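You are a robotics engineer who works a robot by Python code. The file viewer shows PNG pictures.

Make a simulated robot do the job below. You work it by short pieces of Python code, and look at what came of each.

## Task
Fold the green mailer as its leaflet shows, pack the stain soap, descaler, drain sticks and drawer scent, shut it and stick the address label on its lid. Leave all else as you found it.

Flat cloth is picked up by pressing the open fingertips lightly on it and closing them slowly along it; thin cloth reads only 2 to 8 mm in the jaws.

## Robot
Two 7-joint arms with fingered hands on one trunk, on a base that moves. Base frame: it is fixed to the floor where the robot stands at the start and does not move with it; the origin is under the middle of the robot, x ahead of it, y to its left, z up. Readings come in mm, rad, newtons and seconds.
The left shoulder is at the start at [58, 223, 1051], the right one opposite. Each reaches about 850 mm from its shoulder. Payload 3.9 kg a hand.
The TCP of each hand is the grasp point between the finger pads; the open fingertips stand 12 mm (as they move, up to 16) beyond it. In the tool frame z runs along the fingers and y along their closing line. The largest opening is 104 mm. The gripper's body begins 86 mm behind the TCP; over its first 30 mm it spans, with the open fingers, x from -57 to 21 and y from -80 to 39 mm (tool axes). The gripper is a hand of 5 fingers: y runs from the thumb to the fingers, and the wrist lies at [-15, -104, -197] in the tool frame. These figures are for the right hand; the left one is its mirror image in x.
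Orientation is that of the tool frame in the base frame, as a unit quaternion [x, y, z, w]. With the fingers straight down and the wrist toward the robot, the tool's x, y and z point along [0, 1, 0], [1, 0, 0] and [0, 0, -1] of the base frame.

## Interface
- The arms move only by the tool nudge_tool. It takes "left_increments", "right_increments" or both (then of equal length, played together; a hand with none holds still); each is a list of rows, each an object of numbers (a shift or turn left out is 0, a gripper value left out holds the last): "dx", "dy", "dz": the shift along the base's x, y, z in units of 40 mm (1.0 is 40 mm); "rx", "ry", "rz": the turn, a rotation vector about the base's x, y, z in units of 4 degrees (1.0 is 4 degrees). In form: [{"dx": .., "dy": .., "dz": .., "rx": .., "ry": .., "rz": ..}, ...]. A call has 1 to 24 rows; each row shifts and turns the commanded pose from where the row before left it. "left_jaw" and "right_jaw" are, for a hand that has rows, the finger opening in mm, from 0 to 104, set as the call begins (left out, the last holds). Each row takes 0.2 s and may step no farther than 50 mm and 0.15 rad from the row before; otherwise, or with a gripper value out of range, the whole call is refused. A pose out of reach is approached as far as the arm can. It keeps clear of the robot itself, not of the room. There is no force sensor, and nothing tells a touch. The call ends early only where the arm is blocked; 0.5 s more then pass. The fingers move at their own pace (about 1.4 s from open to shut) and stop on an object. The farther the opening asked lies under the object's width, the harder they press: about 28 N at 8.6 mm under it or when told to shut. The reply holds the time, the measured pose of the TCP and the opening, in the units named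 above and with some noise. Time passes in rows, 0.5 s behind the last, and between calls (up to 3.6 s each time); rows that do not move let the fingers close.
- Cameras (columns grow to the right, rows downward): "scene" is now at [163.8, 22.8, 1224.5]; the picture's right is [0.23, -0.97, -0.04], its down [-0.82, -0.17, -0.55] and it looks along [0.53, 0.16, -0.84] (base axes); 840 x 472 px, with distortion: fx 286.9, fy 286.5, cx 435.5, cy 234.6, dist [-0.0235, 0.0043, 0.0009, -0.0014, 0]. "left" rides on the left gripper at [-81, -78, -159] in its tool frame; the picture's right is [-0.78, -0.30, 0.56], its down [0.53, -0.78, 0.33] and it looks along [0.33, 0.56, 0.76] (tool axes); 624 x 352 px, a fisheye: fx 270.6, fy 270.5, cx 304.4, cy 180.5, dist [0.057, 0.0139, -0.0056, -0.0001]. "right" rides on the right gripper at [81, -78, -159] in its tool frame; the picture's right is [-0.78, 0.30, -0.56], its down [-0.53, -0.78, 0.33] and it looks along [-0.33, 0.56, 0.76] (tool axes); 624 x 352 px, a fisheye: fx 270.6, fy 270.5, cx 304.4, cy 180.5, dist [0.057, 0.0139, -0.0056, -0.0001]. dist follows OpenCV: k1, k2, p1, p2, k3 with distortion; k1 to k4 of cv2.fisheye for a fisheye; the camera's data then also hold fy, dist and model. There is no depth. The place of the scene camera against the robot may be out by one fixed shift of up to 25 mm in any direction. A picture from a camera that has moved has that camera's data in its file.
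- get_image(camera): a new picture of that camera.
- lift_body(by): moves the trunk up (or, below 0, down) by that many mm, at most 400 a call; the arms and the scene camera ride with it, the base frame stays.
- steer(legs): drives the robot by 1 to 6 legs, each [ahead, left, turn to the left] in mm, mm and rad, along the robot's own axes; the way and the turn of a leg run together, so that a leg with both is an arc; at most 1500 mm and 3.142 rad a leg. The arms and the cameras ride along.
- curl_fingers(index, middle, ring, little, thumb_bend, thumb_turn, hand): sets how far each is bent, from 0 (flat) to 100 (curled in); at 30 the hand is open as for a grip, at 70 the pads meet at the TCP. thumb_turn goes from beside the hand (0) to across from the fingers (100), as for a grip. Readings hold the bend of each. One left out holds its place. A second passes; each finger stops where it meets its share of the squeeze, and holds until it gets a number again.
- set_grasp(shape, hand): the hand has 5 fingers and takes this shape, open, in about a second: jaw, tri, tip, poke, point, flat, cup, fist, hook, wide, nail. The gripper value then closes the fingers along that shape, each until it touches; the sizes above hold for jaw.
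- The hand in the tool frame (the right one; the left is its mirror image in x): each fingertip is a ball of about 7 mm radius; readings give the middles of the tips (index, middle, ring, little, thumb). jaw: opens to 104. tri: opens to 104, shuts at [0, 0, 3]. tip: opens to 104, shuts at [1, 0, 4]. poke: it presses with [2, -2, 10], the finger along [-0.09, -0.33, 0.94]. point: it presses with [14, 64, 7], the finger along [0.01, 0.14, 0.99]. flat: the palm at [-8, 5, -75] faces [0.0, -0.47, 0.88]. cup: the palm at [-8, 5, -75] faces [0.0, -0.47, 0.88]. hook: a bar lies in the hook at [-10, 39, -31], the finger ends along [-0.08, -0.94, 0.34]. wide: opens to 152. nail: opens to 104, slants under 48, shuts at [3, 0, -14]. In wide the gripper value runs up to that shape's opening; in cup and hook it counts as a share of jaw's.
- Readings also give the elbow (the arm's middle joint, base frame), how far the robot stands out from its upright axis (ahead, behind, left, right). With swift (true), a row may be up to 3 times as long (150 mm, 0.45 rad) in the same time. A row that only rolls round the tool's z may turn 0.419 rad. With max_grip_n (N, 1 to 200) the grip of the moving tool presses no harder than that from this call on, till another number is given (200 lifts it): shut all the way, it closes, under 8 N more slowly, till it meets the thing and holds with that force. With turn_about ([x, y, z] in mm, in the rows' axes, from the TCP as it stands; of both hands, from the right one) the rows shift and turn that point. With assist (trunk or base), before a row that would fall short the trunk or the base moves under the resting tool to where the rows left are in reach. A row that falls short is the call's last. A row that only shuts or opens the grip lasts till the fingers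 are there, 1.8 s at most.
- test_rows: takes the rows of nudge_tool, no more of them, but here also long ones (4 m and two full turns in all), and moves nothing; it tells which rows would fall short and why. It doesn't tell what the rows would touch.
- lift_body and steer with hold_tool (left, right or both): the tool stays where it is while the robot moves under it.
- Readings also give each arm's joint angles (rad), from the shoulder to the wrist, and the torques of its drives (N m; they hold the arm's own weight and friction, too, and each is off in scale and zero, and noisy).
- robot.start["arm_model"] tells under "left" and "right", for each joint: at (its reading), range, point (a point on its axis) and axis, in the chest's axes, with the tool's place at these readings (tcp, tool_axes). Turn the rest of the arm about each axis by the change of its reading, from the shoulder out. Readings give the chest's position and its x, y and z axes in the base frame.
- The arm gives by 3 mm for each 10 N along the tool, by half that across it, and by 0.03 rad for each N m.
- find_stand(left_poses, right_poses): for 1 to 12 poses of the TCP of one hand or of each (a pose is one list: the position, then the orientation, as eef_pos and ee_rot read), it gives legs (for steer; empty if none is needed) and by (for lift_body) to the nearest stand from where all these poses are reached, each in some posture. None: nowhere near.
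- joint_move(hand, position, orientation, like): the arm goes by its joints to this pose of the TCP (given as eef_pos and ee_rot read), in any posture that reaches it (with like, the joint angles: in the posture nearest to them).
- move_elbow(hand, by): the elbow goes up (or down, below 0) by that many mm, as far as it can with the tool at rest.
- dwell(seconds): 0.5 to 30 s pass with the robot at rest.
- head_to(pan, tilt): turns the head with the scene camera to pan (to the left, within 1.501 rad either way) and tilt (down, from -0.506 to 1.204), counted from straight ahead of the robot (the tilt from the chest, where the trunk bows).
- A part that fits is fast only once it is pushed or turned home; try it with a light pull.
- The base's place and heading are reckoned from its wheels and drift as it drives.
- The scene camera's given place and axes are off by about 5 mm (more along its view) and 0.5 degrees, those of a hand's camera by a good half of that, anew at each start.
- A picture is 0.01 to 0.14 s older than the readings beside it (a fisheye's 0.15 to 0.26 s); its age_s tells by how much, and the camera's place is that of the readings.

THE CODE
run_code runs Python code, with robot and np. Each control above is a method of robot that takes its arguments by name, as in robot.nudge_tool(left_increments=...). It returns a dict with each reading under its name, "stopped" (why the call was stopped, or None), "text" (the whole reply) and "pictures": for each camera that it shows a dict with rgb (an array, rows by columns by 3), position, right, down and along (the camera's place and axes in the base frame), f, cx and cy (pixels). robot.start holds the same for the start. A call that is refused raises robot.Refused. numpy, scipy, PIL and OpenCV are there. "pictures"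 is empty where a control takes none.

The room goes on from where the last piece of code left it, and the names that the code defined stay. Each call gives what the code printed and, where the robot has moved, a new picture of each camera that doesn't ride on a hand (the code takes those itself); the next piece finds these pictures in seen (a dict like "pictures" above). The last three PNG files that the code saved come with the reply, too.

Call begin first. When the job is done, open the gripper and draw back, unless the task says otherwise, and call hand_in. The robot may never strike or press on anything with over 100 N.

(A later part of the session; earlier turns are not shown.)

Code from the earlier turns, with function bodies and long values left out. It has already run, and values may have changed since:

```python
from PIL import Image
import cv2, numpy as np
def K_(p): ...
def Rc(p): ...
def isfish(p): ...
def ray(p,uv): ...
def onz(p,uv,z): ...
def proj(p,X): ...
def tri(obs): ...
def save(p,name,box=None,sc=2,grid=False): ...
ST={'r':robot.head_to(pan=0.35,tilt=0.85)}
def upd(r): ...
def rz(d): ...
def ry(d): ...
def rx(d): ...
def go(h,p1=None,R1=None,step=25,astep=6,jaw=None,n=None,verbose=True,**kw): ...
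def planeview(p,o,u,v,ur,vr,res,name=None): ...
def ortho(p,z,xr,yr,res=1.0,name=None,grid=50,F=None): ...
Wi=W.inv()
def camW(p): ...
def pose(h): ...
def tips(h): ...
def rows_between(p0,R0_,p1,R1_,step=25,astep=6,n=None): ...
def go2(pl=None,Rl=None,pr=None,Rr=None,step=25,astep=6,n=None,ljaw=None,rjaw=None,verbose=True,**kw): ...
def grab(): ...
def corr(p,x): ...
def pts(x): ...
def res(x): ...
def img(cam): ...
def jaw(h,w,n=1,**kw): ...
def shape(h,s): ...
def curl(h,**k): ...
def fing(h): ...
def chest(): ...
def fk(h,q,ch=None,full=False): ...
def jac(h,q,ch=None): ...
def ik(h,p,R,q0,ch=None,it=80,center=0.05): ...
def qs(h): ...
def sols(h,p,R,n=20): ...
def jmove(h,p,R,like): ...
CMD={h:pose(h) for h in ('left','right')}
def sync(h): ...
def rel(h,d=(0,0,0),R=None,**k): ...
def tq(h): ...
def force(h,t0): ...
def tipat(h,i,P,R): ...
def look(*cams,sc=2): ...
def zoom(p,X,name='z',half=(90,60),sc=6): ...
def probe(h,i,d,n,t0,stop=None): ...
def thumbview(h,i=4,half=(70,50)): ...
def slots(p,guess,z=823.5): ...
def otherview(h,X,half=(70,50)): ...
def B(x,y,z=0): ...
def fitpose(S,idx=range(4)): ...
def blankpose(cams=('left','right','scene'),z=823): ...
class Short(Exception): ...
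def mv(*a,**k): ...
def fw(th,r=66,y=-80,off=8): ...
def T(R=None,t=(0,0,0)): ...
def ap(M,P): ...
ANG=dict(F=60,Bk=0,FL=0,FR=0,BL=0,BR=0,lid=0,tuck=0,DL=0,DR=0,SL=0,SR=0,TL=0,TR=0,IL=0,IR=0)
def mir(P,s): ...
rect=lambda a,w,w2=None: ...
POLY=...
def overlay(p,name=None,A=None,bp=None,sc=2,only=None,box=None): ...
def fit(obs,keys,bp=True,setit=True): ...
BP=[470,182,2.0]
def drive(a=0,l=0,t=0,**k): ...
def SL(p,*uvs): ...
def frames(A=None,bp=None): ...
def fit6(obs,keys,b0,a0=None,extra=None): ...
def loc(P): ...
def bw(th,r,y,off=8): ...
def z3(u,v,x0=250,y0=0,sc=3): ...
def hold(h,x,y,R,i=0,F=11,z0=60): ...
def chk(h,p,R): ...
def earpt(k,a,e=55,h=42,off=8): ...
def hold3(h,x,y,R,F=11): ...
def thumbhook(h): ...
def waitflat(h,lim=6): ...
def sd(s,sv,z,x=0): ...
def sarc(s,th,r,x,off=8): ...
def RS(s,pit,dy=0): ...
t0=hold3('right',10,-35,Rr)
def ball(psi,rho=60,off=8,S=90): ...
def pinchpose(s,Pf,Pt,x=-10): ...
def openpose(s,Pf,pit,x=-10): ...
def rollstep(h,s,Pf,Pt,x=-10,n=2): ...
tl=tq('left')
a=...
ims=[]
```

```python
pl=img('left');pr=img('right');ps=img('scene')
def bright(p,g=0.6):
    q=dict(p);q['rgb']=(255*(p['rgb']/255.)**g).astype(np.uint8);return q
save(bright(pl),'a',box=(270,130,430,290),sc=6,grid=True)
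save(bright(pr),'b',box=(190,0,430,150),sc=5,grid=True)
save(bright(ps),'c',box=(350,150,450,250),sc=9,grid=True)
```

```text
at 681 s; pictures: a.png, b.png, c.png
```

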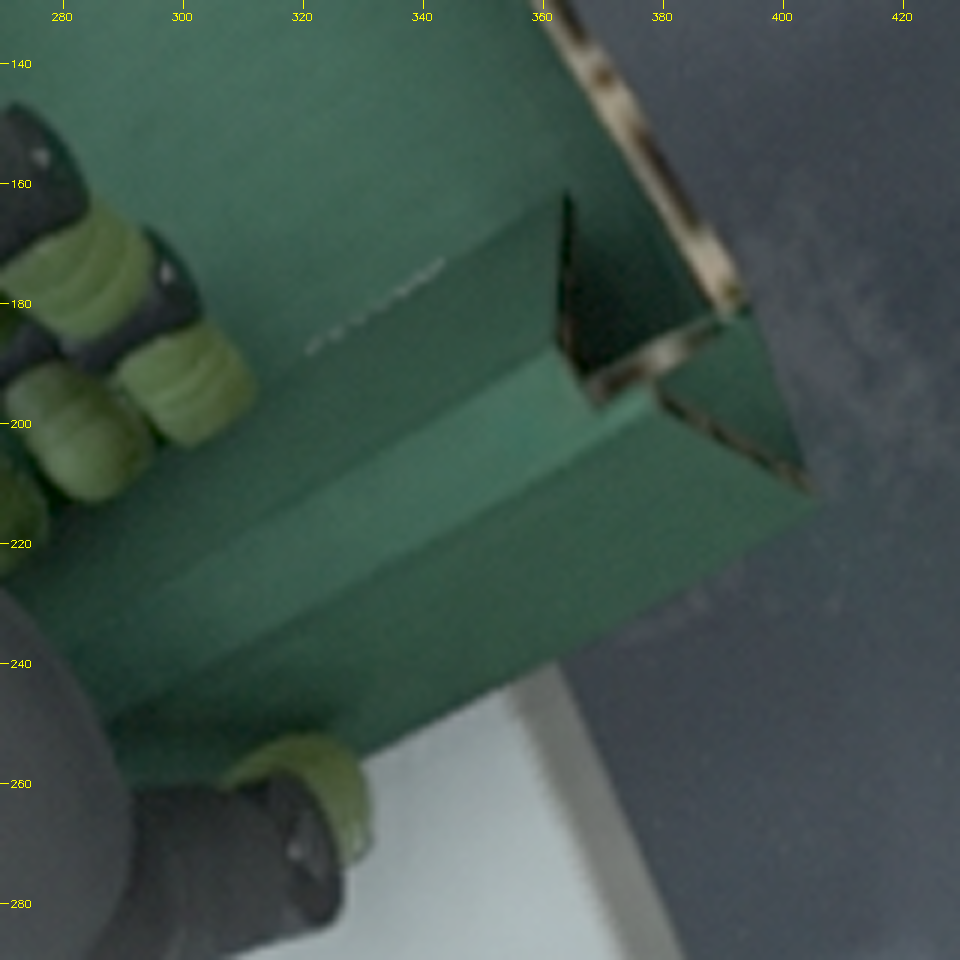

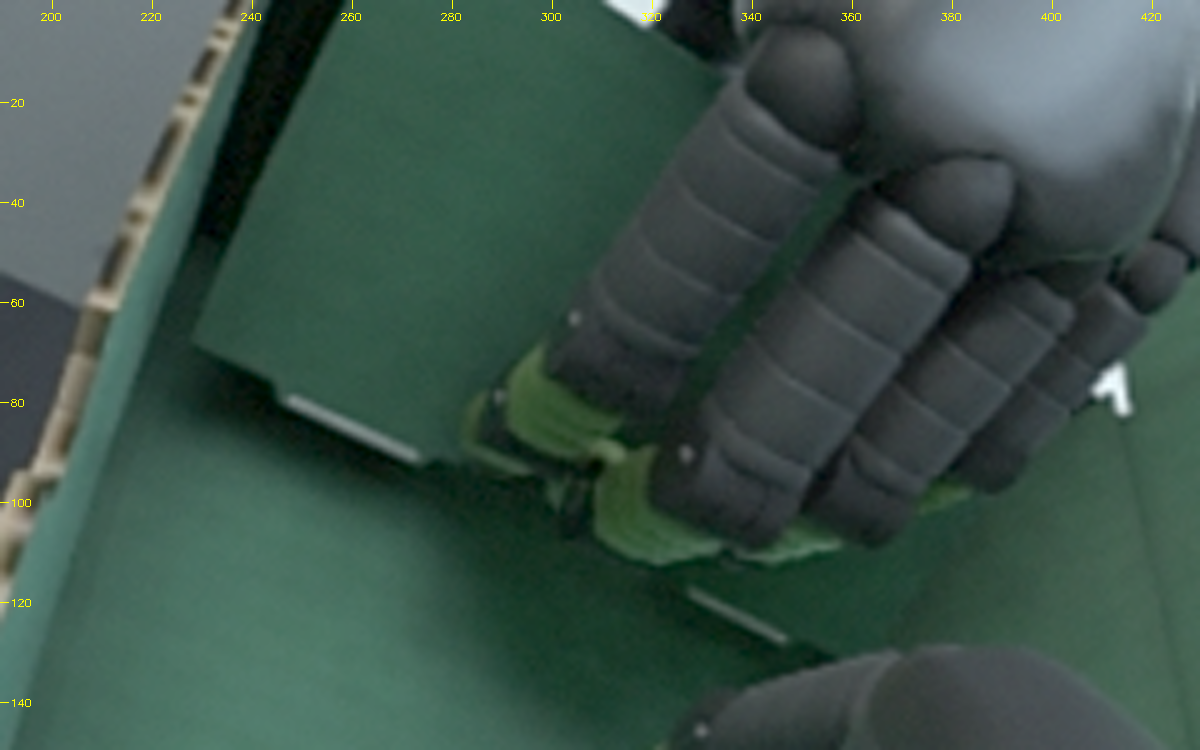

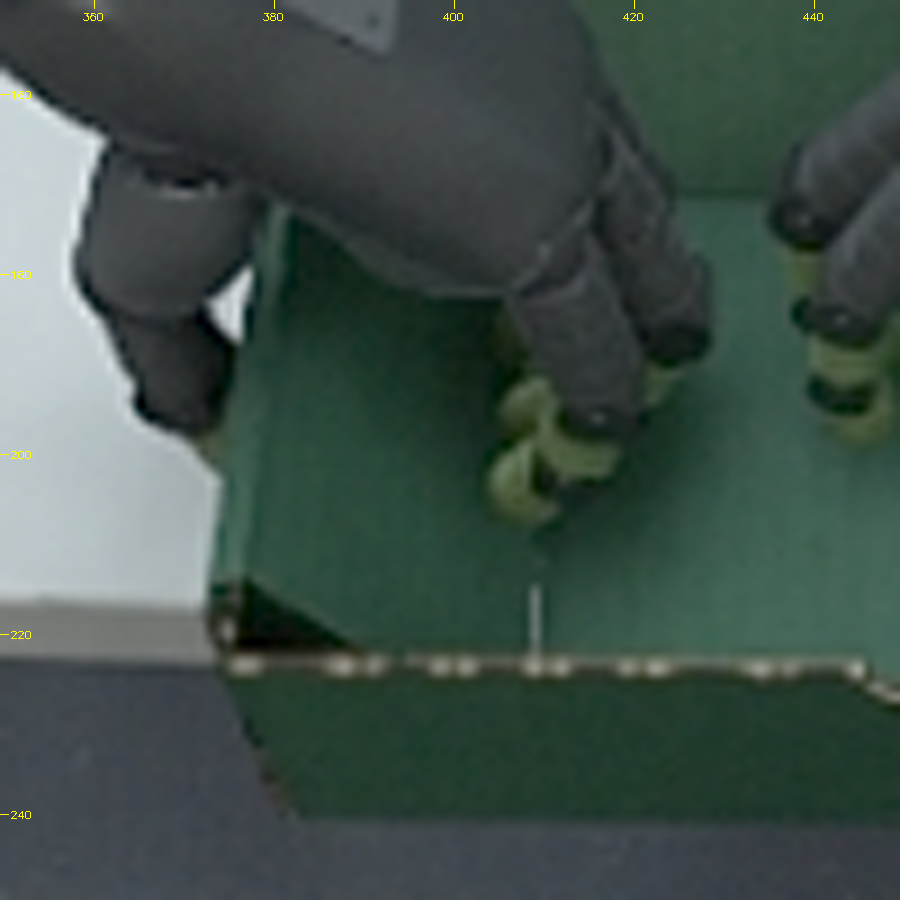

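```python
def S3(obs):
    r=tri(obs);P=r[0] if isinstance(r,tuple) else r
    l=loc(np.array(P));return np.round([l[0],120.5-l[1],l[2]],1), (r[1] if isinstance(r,tuple) else None)
print('inner bottom front',S3([(pl,(363.5,161.5)),(pr,(228,68))]))
print('tab front end',S3([(pl,(343,172.5)),(pr,(246.5,79))]))
print('tab rear end',S3([(pl,(320.5,187.5)),(pr,(273,91.5)),(ps,(408.7,214))]))
print('inner top front',S3([(pl,(362,187)),(ps,(376,213.5))]))
print('outer top front',S3([(pl,(377.5,194)),(ps,(372.3,214))]))
print('front wall top left',S3([(pl,(392,179)),(ps,(375,223))]))
print('outer bottom front',S3([(pl,(404,211)),(ps,(382,240))]))
for z in (0,3): 
    print(z,loc(onz(pl,(404,211),822+z)),loc(onz(pl,(330,254.5),822+z)),loc(onz(pr,(327,117),822+z)),loc(onz(pr,(346.5,127),822+z)))
print(POLY)
print(frames({**ANG,'SL':90,'TL':90,'IL':90},[0,0,0]).keys())
```

```text
inner bottom front (array([-66.6,  42.3,  12.4]), [0.4, 0.4])
tab front end (array([-48.7,  44.5,  11.7]), [0.9, 0.9])
tab rear end (array([-25.7,  44.9,  10.2]), [0.7, 1.5, 2.2])
inner top front (array([-68.4,   2.8,  77.2]), [0.0, 0.0])
outer top front (array([-72. ,  -3.4,  78.6]), [2.0, 2.0])
front wall top left (array([-81.8,   0.8,  70.2]), [0.7, 0.7])
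outer bottom front (array([-71.4,  -2.3,  -7.2]), [0.1, 0.1])
0 [[-72.093 124.044   0.   ]] [[ -3.699 124.636   0.   ]] [[42.304 87.367  0.   ]] [[68.575 87.057  0.   ]]
3 [[-72.405 124.601   3.   ]] [[ -5.033 125.184   3.   ]] [[39.948 84.266  3.   ]] [[65.752 83.962  3.   ]]
{'base': [(-76.5, -120.5, 0), (76.5, -120.5, 0), (76.5, 120.5, 0), (-76.5, 120.5, 0)], 'F': [(0, -117, 0), (77, -117, 0), (77, -11, 0), (67, 0, 0), (77, 11, 0), (77, 117, 0), (0, 117, 0)], 'Bk': [(0, -117, 0), (78, -117, 0), (78, 117, 0), (0, 117, 0)], 'FL': [(0, 3, 0), (68, 4, 0), (72, 7, 0), (72, 60, 0), (48, 72, 0), (0, 75, 0)], 'FR': [(0, -3, 0), (68, -4, 0), (72, -7, 0), (72, -60, 0), (48, -72, 0), (0, -75, 0)], 'BL': [(0, -3, 0), (68, -4, 0), (72, -7, 0), (72, -60, 0), (48, -72, 0), (0, -75, 0)], 'BR': [(0, 3, 0), (68, 4, 0), (72, 7, 0), (72, 60, 0), (48, 72, 0), (0, 75, 0)], 'lid': [(0, -110, 0), (150, -110, 0), (150, 110, 0), (0, 110, 0)], 'tuck': [(0, -104.5, 0), (55, -104.5, 0), (67, -99, 0), (72, -87, 0), (72, 87, 0), (67, 99, 0), (55, 104.5, 0), (0, 104.5, 0)], 'DL': [(0, -1, 0), (17, -6, 0), (34, -17, 0), (50, -36, 0), (68, -65, 0), (68, -119, 0), (0, -143, 0)], 'DR': [(0, 1, 0), (17, 6, 0), (34, 17, 0), (50, 36, 0), (68, 65, 0), (68, 119, 0), (0, 143, 0)], 'SL': [(0, -77.5, 0), (78, -77.5, 0), (78, 77.5, 0), (0, 77.5, 0)], 'SR': [(0, -77.5, 0), (78, -77.5, 0), (78, 77.5, 0), (0, 77.5, 0)], 'TL': [(0, -73, 0), (8, -73, 0), (8, 73, 0), (0, 73, 0)], 'TR': [(0, -73, 0), (8, -73, 0), (8, 73, 0), (0, 73, 0)], 'IL': [(0, -73, 0), (75, -70.5, 0), (75, 70.5, 0), (0, 73, 0)], 'IR': [(0, -73, 0), (75, -70.5, 0), (75, 70.5, 0), (0, 73, 0)]}
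dict_keys(['base', 'F', 'Bk', 'FL', 'FR', 'BL', 'BR', 'lid', 'tuck', 'DL', 'DR', 'SL', 'TL', 'IL', 'SR', 'TR', 'IR'])
at 681 s; pictures: none, as the robot has not moved
```

```python
T=tips('right');TL_=tips('left')
print('right tips loc',loc(T).round(1));print('left tips loc',loc(TL_).round(1))
for nm,p in (('l',pl),('r',pr),('s',ps)):
    print(nm,loc(p['position']).round(0),proj(p,T[[0,4]]).round(1).tolist(),proj(p,TL_[[0,1,4]]).round(1).tolist())
a=bright(pr)['rgb'].copy()
save(bright(ps),'a',box=(490,130,610,250),sc=8,grid=True)
save(bright(pr),'b',box=(220,55,300,110),sc=14,grid=10)
save(bright(pr),'c',box=(160,260,380,352),sc=5,grid=True)
print(force('left',tl).round(1),force('right',t0).round(1))
print(ST['r']['text'][:3000])
```

```text
right tips loc [[ 16.7   9.4   9.7]
 [ 32.7   5.1  10.7]
 [ 32.8 -49.7  70.5]
 [ 42.  -53.7  76.8]
 [ -2.8 -76.    9.2]]
left tips loc [[-15.2  76.6  28.2]
 [  1.5  73.8  29.6]
 [ 18.5  76.8  33.8]
 [ 33.2  77.4  45.2]
 [ -8.5 129.7  36.7]]
l [-93. 161. 201.] [[259.9, 154.8], [250.9, 87.7]] [[300.3, 191.7], [281.9, 199.5], [315.3, 259.7]]
r [-90. -87. 169.] [[309.0, 175.2], [279.0, 284.1]] [[292.9, 83.5], [310.3, 93.3], [307.9, 42.5]]
s [-299.   25.  449.] [[445.2, 193.4], [491.8, 202.1]] [[407.5, 202.3], [409.4, 194.1], [376.8, 196.5]]
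[ -1.  -11.   16.5] [ 0.2  0.3 10.6]
time: 680.7
left_eef_pos: [274.4, 369.9, 858.9]
left_ee_rot: [0.977, 0.202, -0.008, -0.073]
left_grip_width: 43.3
left_shape: jaw
left_bend: [52.0, 51.0, 54.0, 56.0, 57.0, 100.0]
left_fingertips: [[-5.8, 29.9, 4.3], [10.9, 32.4, 2.8], [28.0, 28.8, -0.7], [42.8, 26.4, -11.7], [0.7, -23.9, 3.7]]
left_joint angles: [1.323, 0.813, -1.293, 2.011, 1.541, -1.22, -0.393]
left_joint torques: [5.91, 6.2, -1.47, -1.2, -1.24, -3.43, -0.16]
left_elbow: [27.0, 646.1, 1037.5]
right_eef_pos: [348.7, 249.1, 835.3]
right_ee_rot: [-0.05, 0.999, 0.001, 0.001]
right_grip_width: 72.7
right_shape: tri
right_bend: [41.0, 41.0, 96.0, 97.0, 43.0, 99.0]
right_fingertips: [[7.5, 44.2, 3.7], [-9.0, 45.0, 2.7], [-26.1, -7.0, -57.2], [-36.1, -8.0, -63.4], [-0.2, -43.1, 4.0]]
right_joint angles: [1.703, 0.668, -1.878, 1.937, 1.527, -0.649, -0.056]
right_joint torques: [10.24, 0.68, 2.92, 0.22, -0.18, -0.51, -0.16]
right_elbow: [370.6, -143.0, 1114.9]
left joints allow a turn about the tool's z of: [2.967, -2.793]
trunk travel left (down, up): [-230.0, 161.0]
robot x, y, heading: [-60.5, 131.1, 0.355]
stands out: [488.0, 403.0, 517.0, 484.0]
chest position: [-61.5, 131.3, 1113.6]
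chest axes: [[0.932, 0.3501, -0.0939], [-0.3515, 0.9362, 0.0013], [0.0884, 0.0317, 0.9956]]
head pan, tilt: [0.052, 1.0]
at 681 s; pictures: a.png, b.png, c.png
```

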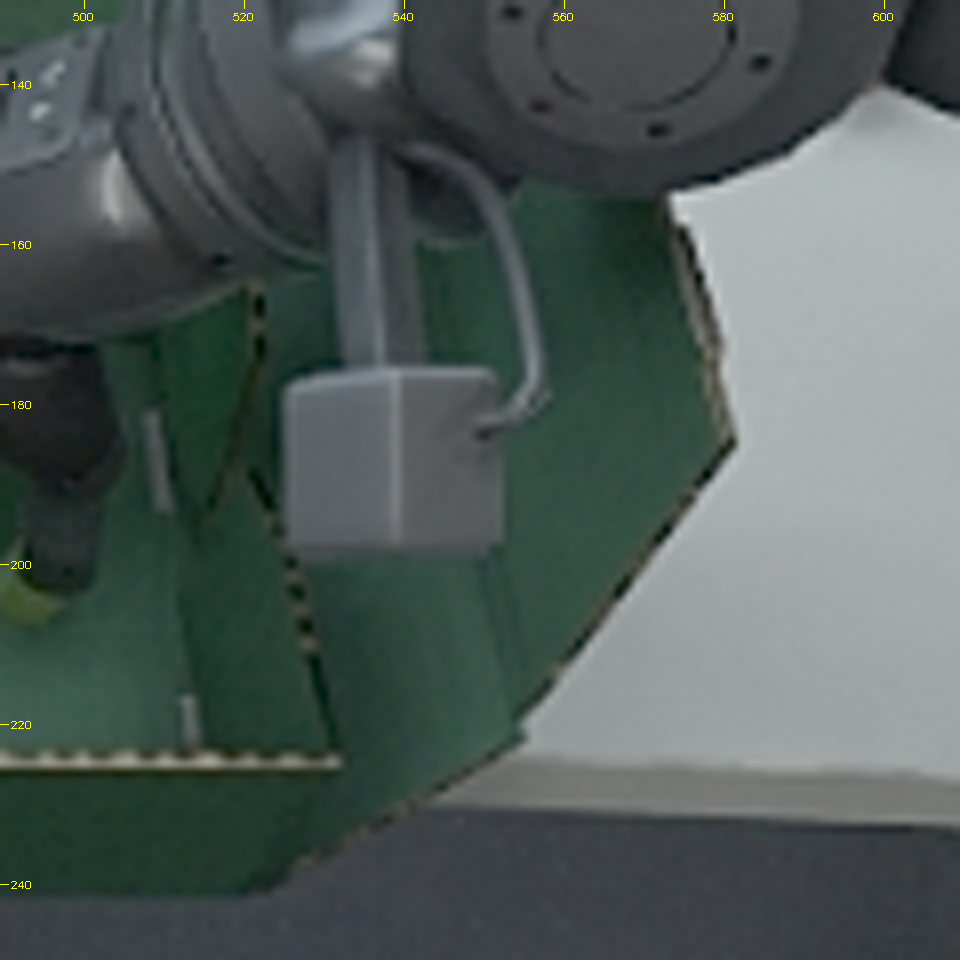

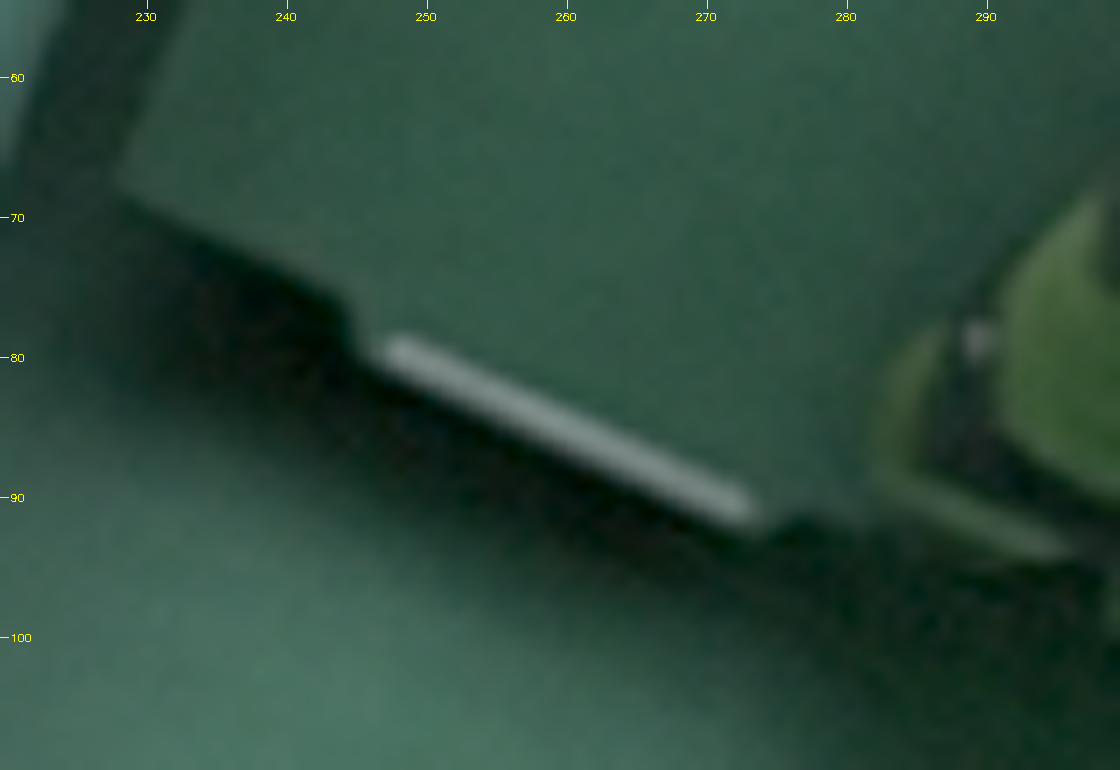

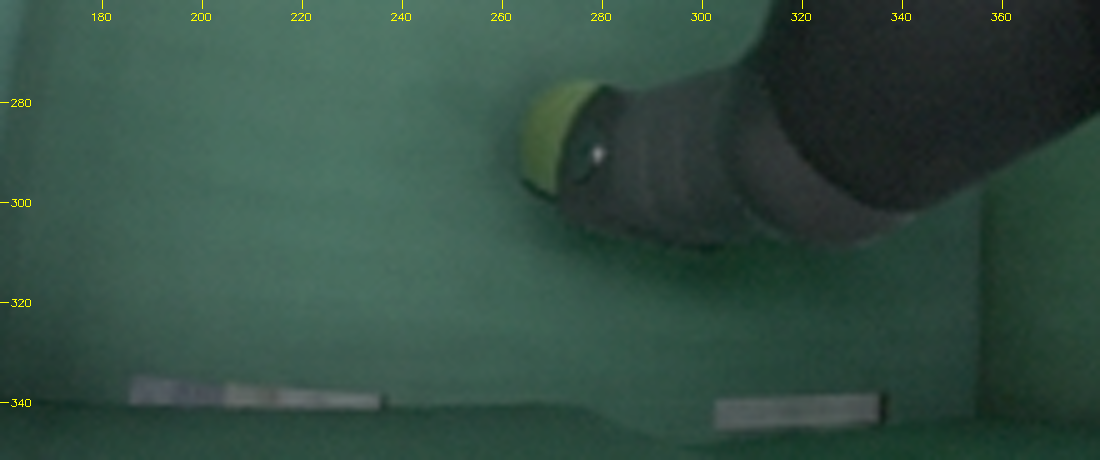

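```python
print('cmd-pose',(CMD['left'][0]-pose('left')[0]).round(1),np.degrees((CMD['left'][1]*pose('left')[1].inv()).as_rotvec()).round(1))
tj=tq('left').copy()
def fs(h,s,idx=(0,1,2,3,4)):
    t=loc(tips(h));return [(round(120.5-s*t[i][1]),round(t[i][2])) for i in idx]
for w in (46,52,60):
    jaw('left',w,3)
    print(w,ST['r']['left_grip_width'],fs('left',1),force('left',tj).round(1),(CMD['left'][0]-pose('left')[0]).round(1))
pl=img('left');pr=img('right');ps=img('scene')
save(bright(pl),'a',box=(270,130,430,290),sc=6,grid=True)
save(bright(pr),'b',box=(190,0,430,150),sc=5,grid=True)
```

```text
cmd-pose [  2.    7.5 -10.8] [1.5 0.9 0.3]
46 48.9 [(47, 26), (48, 26), (44, 30), (48, 44), (-16, 37)] [-0.2  1.4 -1.5] [ 1.7  7.  -9.3]
52 52.1 [(46, 25), (47, 26), (47, 28), (52, 42), (-21, 37)] [-0.2  0.8 -3.9] [ 2.2  6.3 -8.5]
60 60.0 [(48, 22), (47, 23), (48, 24), (52, 38), (-27, 35)] [-1.7  5.1 -7.4] [ 1.7  3.6 -6.1]
at 684 s; pictures: scene, a.png, b.png
```

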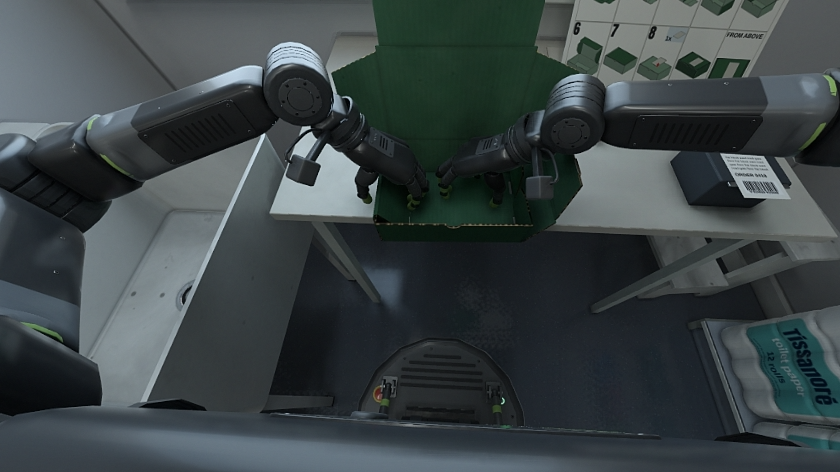

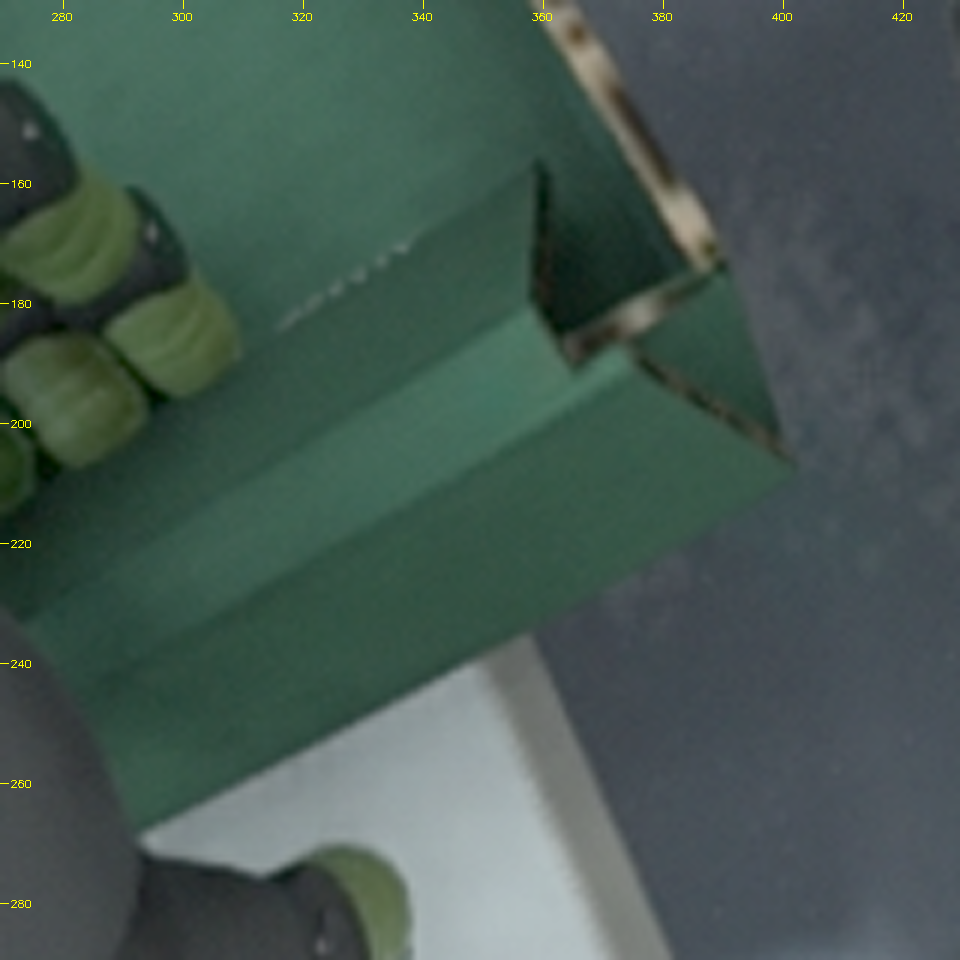

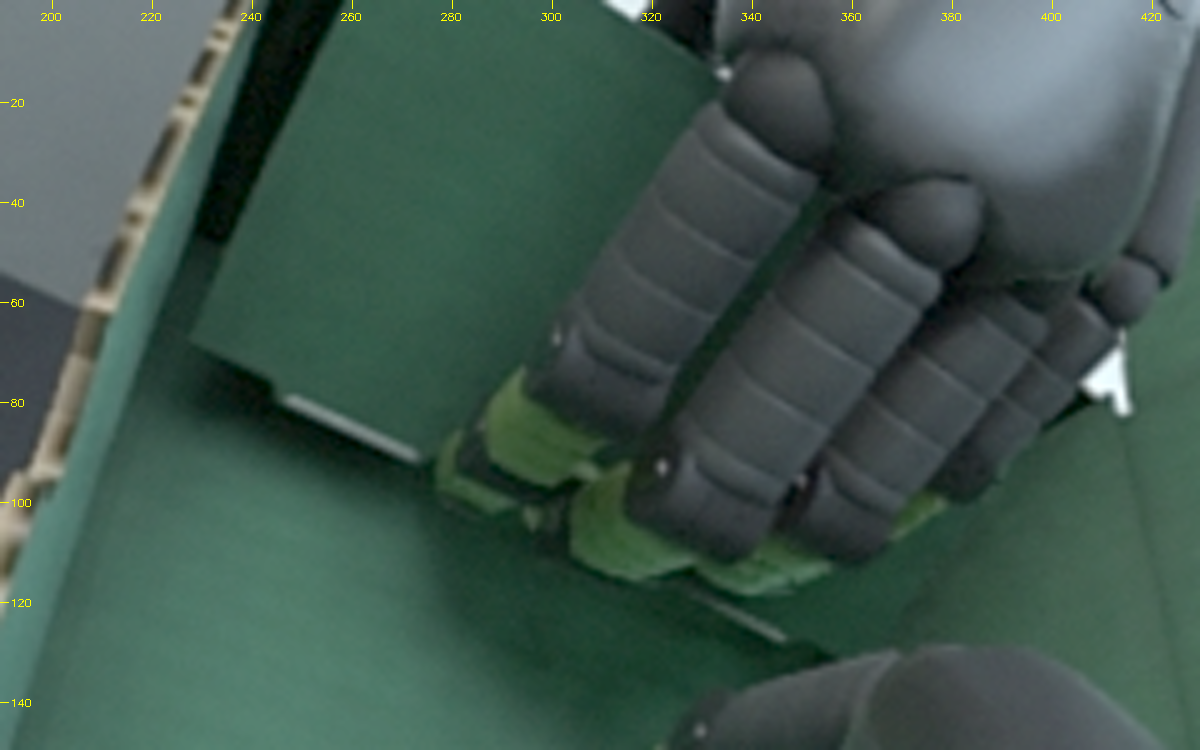

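```python
n_=rz(BP[2]).apply([0,-0.75,0.66])
ims=[]
for k in range(8):
    rel('left',n_*3,v=False)
    print(k,fs('left',1,(0,1,4)),force('left',tj).round(1),(CMD['left'][0]-pose('left')[0]).round(1))
    if k%2==1:
        pr=img('right');pl=img('left')
        ims.append(np.hstack([cv2.resize(bright(pr)['rgb'][0:150,190:430],None,fx=2.4,fy=2.4,interpolation=cv2.INTER_CUBIC),cv2.resize(bright(pl)['rgb'][130:250,290:430],None,fx=3,fy=3,interpolation=cv2.INTER_CUBIC)]))
Image.fromarray(np.vstack(ims)).save('a.png')
```

```text
0 [(49, 22), (49, 22), (-25, 35)] [ -1.1   6.8 -10.8] [ 3.1  3.9 -4. ]
1 [(49, 23), (49, 24), (-23, 36)] [ -1.8   8.8 -14.3] [ 3.4  3.  -2.8]
2 [(51, 22), (51, 24), (-23, 37)] [ -0.9  10.8 -17.4] [ 3.8  0.9 -0.9]
3 [(53, 22), (53, 22), (-21, 37)] [ -2.   12.7 -18.2] [2.7 0.3 1.1]
4 [(54, 23), (54, 25), (-20, 38)] [ -1.6  12.5 -18.9] [ 2.8 -0.6  1.9]
5 [(57, 26), (57, 27), (-17, 40)] [ -1.2  12.  -20.8] [3.7 0.1 1.6]
6 [(59, 28), (59, 30), (-15, 42)] [ -1.7  12.4 -20.7] [4.5 0.1 1.4]
7 [(61, 29), (60, 30), (-14, 42)] [ -2.   14.1 -18.8] [ 3.1 -1.1  3.2]
at 690 s; pictures: scene, a.png
```

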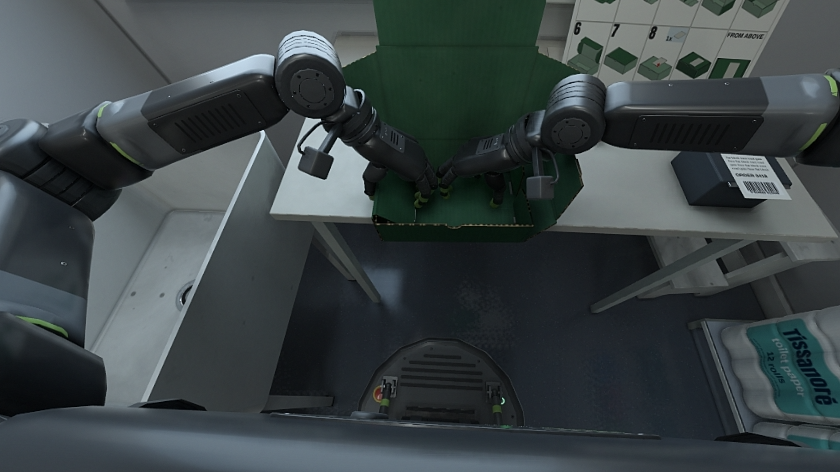

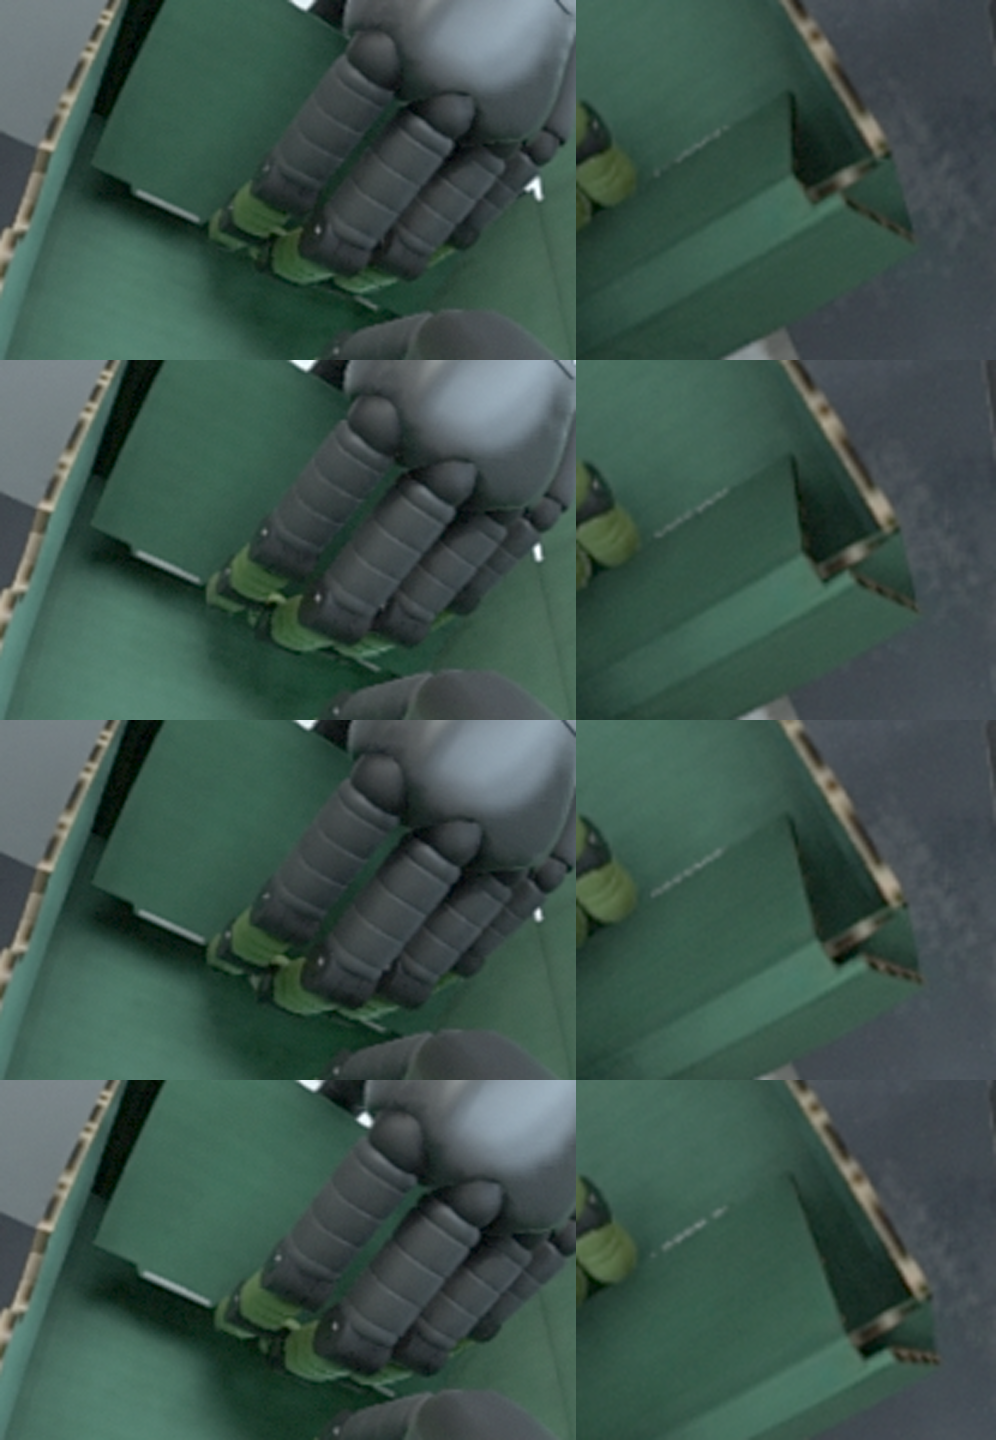

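```python
tfree=tq('left').copy()
Rj=CMD['left'][1]
mv(left=(np.array([389.,250.5,860]),Rj),step=4,v=False)
print(fs('left',1,(0,1,4)),force('left',tfree).round(1),(CMD['left'][0]-pose('left')[0]).round(1))
ims=[]
def two():
    global pr,pl
    pr=img('right');pl=img('left')
    return np.hstack([cv2.resize(bright(pr)['rgb'][0:150,190:430],None,fx=2.4,fy=2.4,interpolation=cv2.INTER_CUBIC),cv2.resize(bright(pl)['rgb'][130:250,290:430],None,fx=3,fy=3,interpolation=cv2.INTER_CUBIC)])
for w in (50,42,35,25):
    jaw('left',w,4)
    print(w,ST['r']['left_grip_width'],fs('left',1),force('left',tfree).round(1),(CMD['left'][0]-pose('left')[0]).round(1))
    ims.append(two())
Image.fromarray(np.vstack(ims)).save('a.png')
```

```text
[(50, 24), (50, 25), (-24, 39)] [ 1.1 -2.1 -1.2] [ 2.9 -0.8  2.2]
50 49.4 [(46, 26), (45, 26), (47, 31), (49, 42), (-17, 39)] [ 0.6 -2.7 -1.8] [ 3.  -0.6  2.2]
42 36.0 [(39, 28), (40, 27), (39, 31), (39, 44), (-11, 37)] [ 0.4 -1.9 -0.7] [ 3.  -0.8  2. ]
35 33.4 [(37, 28), (36, 27), (37, 32), (38, 44), (-10, 37)] [ 0.4 -1.2 -0.2] [ 3.  -0.9  2. ]
25 24.9 [(31, 30), (32, 31), (30, 34), (33, 45), (-8, 37)] [ 0.3  3.2 -0. ] [ 3.8 -2.4  1.1]
at 697 s; pictures: scene, a.png
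```

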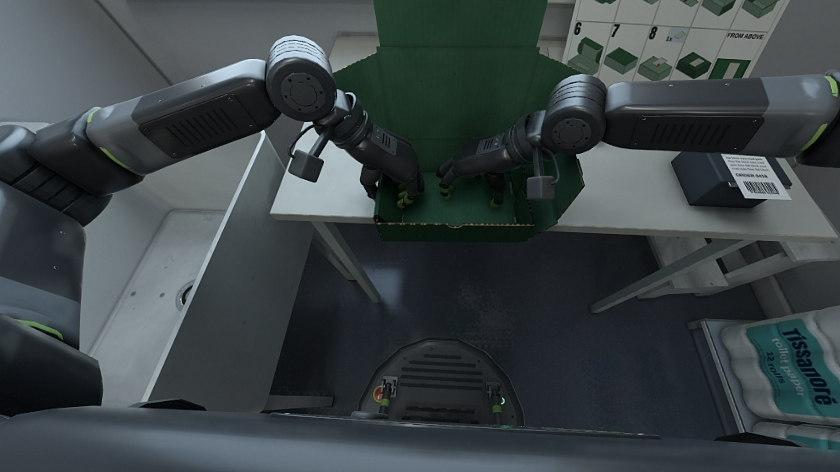

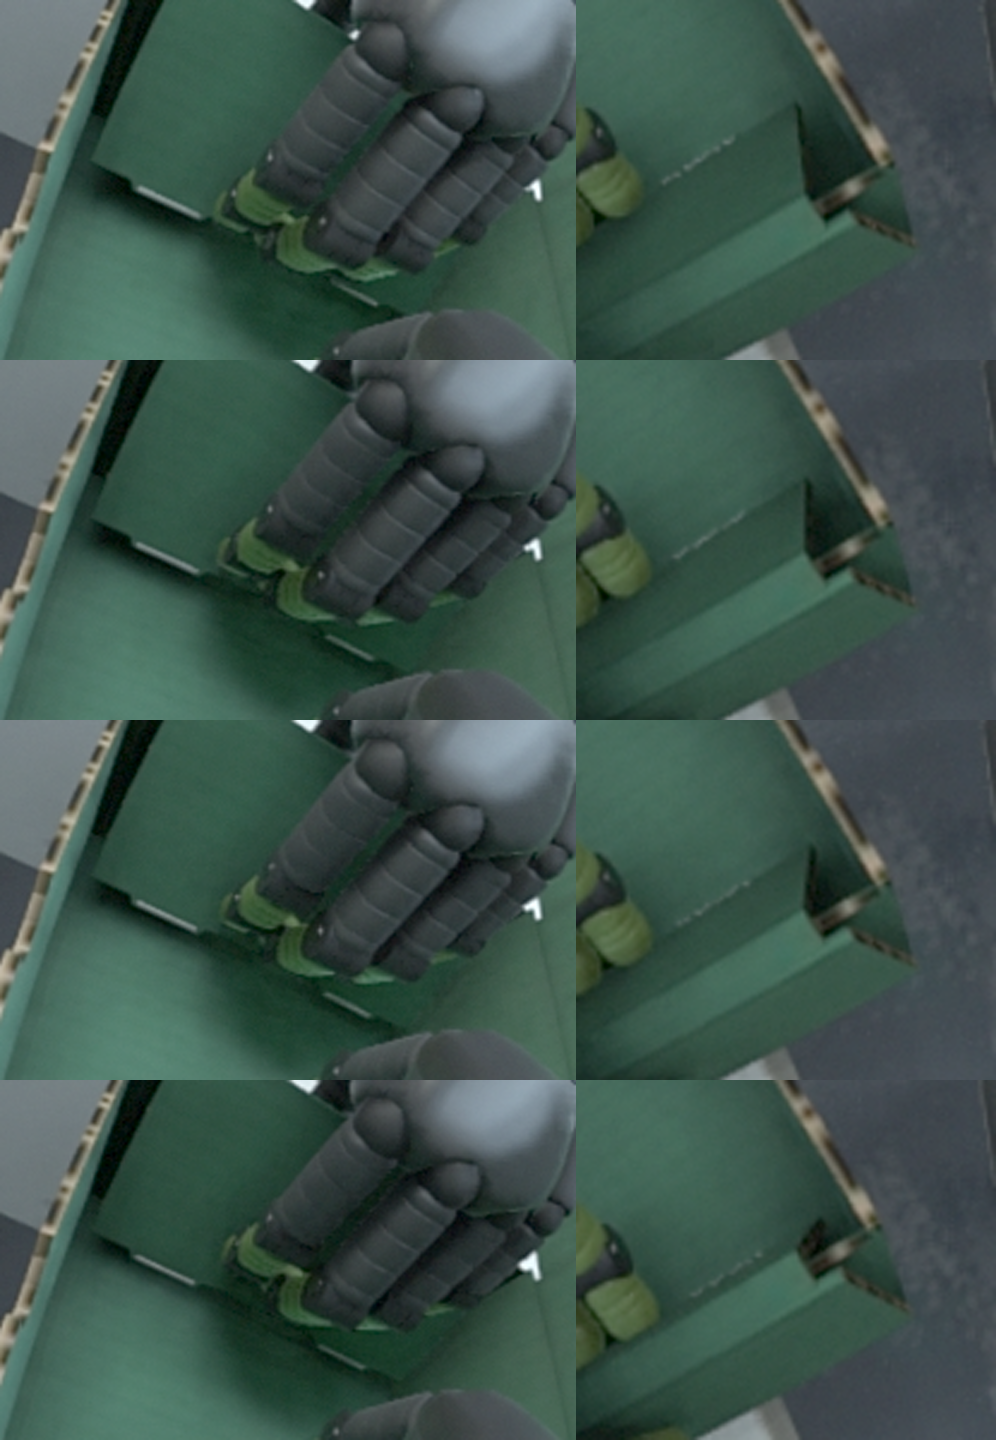

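```python
ims=[]
o_=rz(BP[2]).apply([0,1,0])
for w,d in ((20,4),(15,2.5),(10,2),(5,0.5)):
    mv(left=(CMD['left'][0]+o_*d+[0,0,0.3],Rj),ljaw=w,v=False);jaw('left',w,3)
    print(w,ST['r']['left_grip_width'],fs('left',1),force('left',tfree).round(1),(CMD['left'][0]-pose('left')[0]).round(1))
    ims.append(two())
Image.fromarray(np.vstack(ims)).save('a.png')
```

```text
20 23.2 [(27, 32), (27, 31), (27, 34), (29, 46), (-9, 38)] [-1.9 -1.4 -1.6] [ 4.1 -0.9  0.7]
15 20.1 [(24, 29), (26, 30), (25, 34), (27, 45), (-8, 37)] [-1.5 -2.8 -2.1] [ 1.2 -0.   2.1]
10 17.2 [(22, 29), (25, 30), (23, 34), (22, 46), (-7, 37)] [-0.3 -5.5 -2.5] [2.1 0.4 2.5]
5 17.4 [(22, 29), (24, 30), (22, 34), (22, 46), (-7, 37)] [-0.6 -5.3 -2.7] [2.4 0.8 2.9]
at 703 s; pictures: scene, a.png
```

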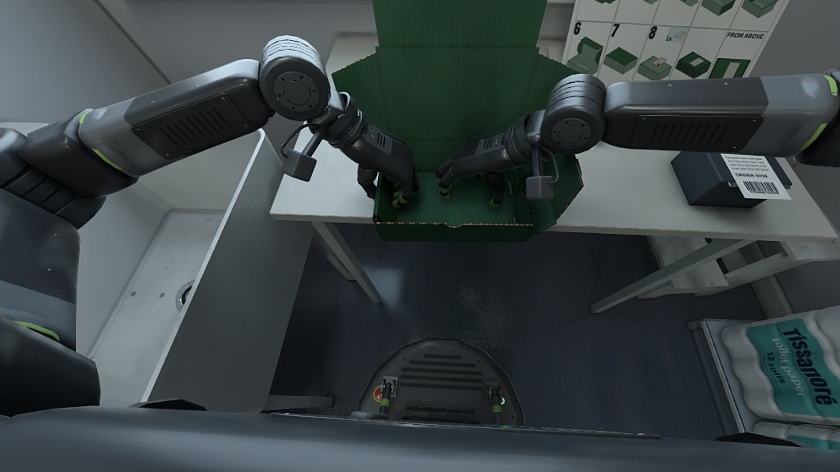

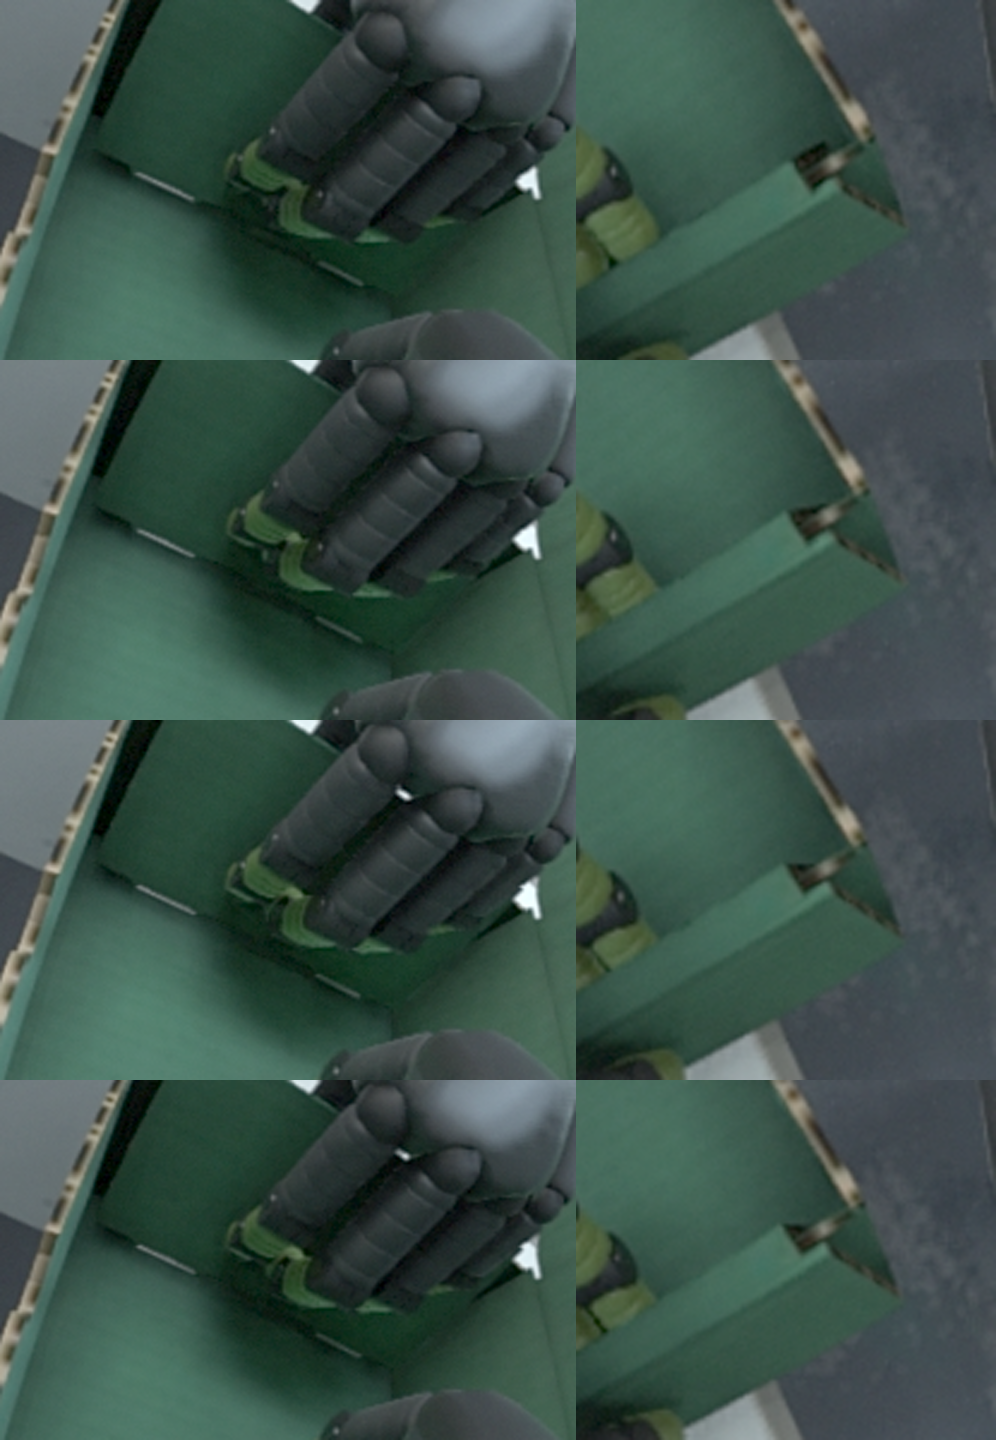

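```python
pr=img('right');pl=img('left');ps=img('scene')
save(bright(pr,0.5),'a',box=(215,30,375,135),sc=8,grid=10)
save(bright(pl),'b',box=(300,150,420,250),sc=8,grid=10)
save(bright(ps,0.5),'c',box=(350,150,450,250),sc=9,grid=True)
```

```text
at 703 s; pictures: a.png, b.png, c.png
```

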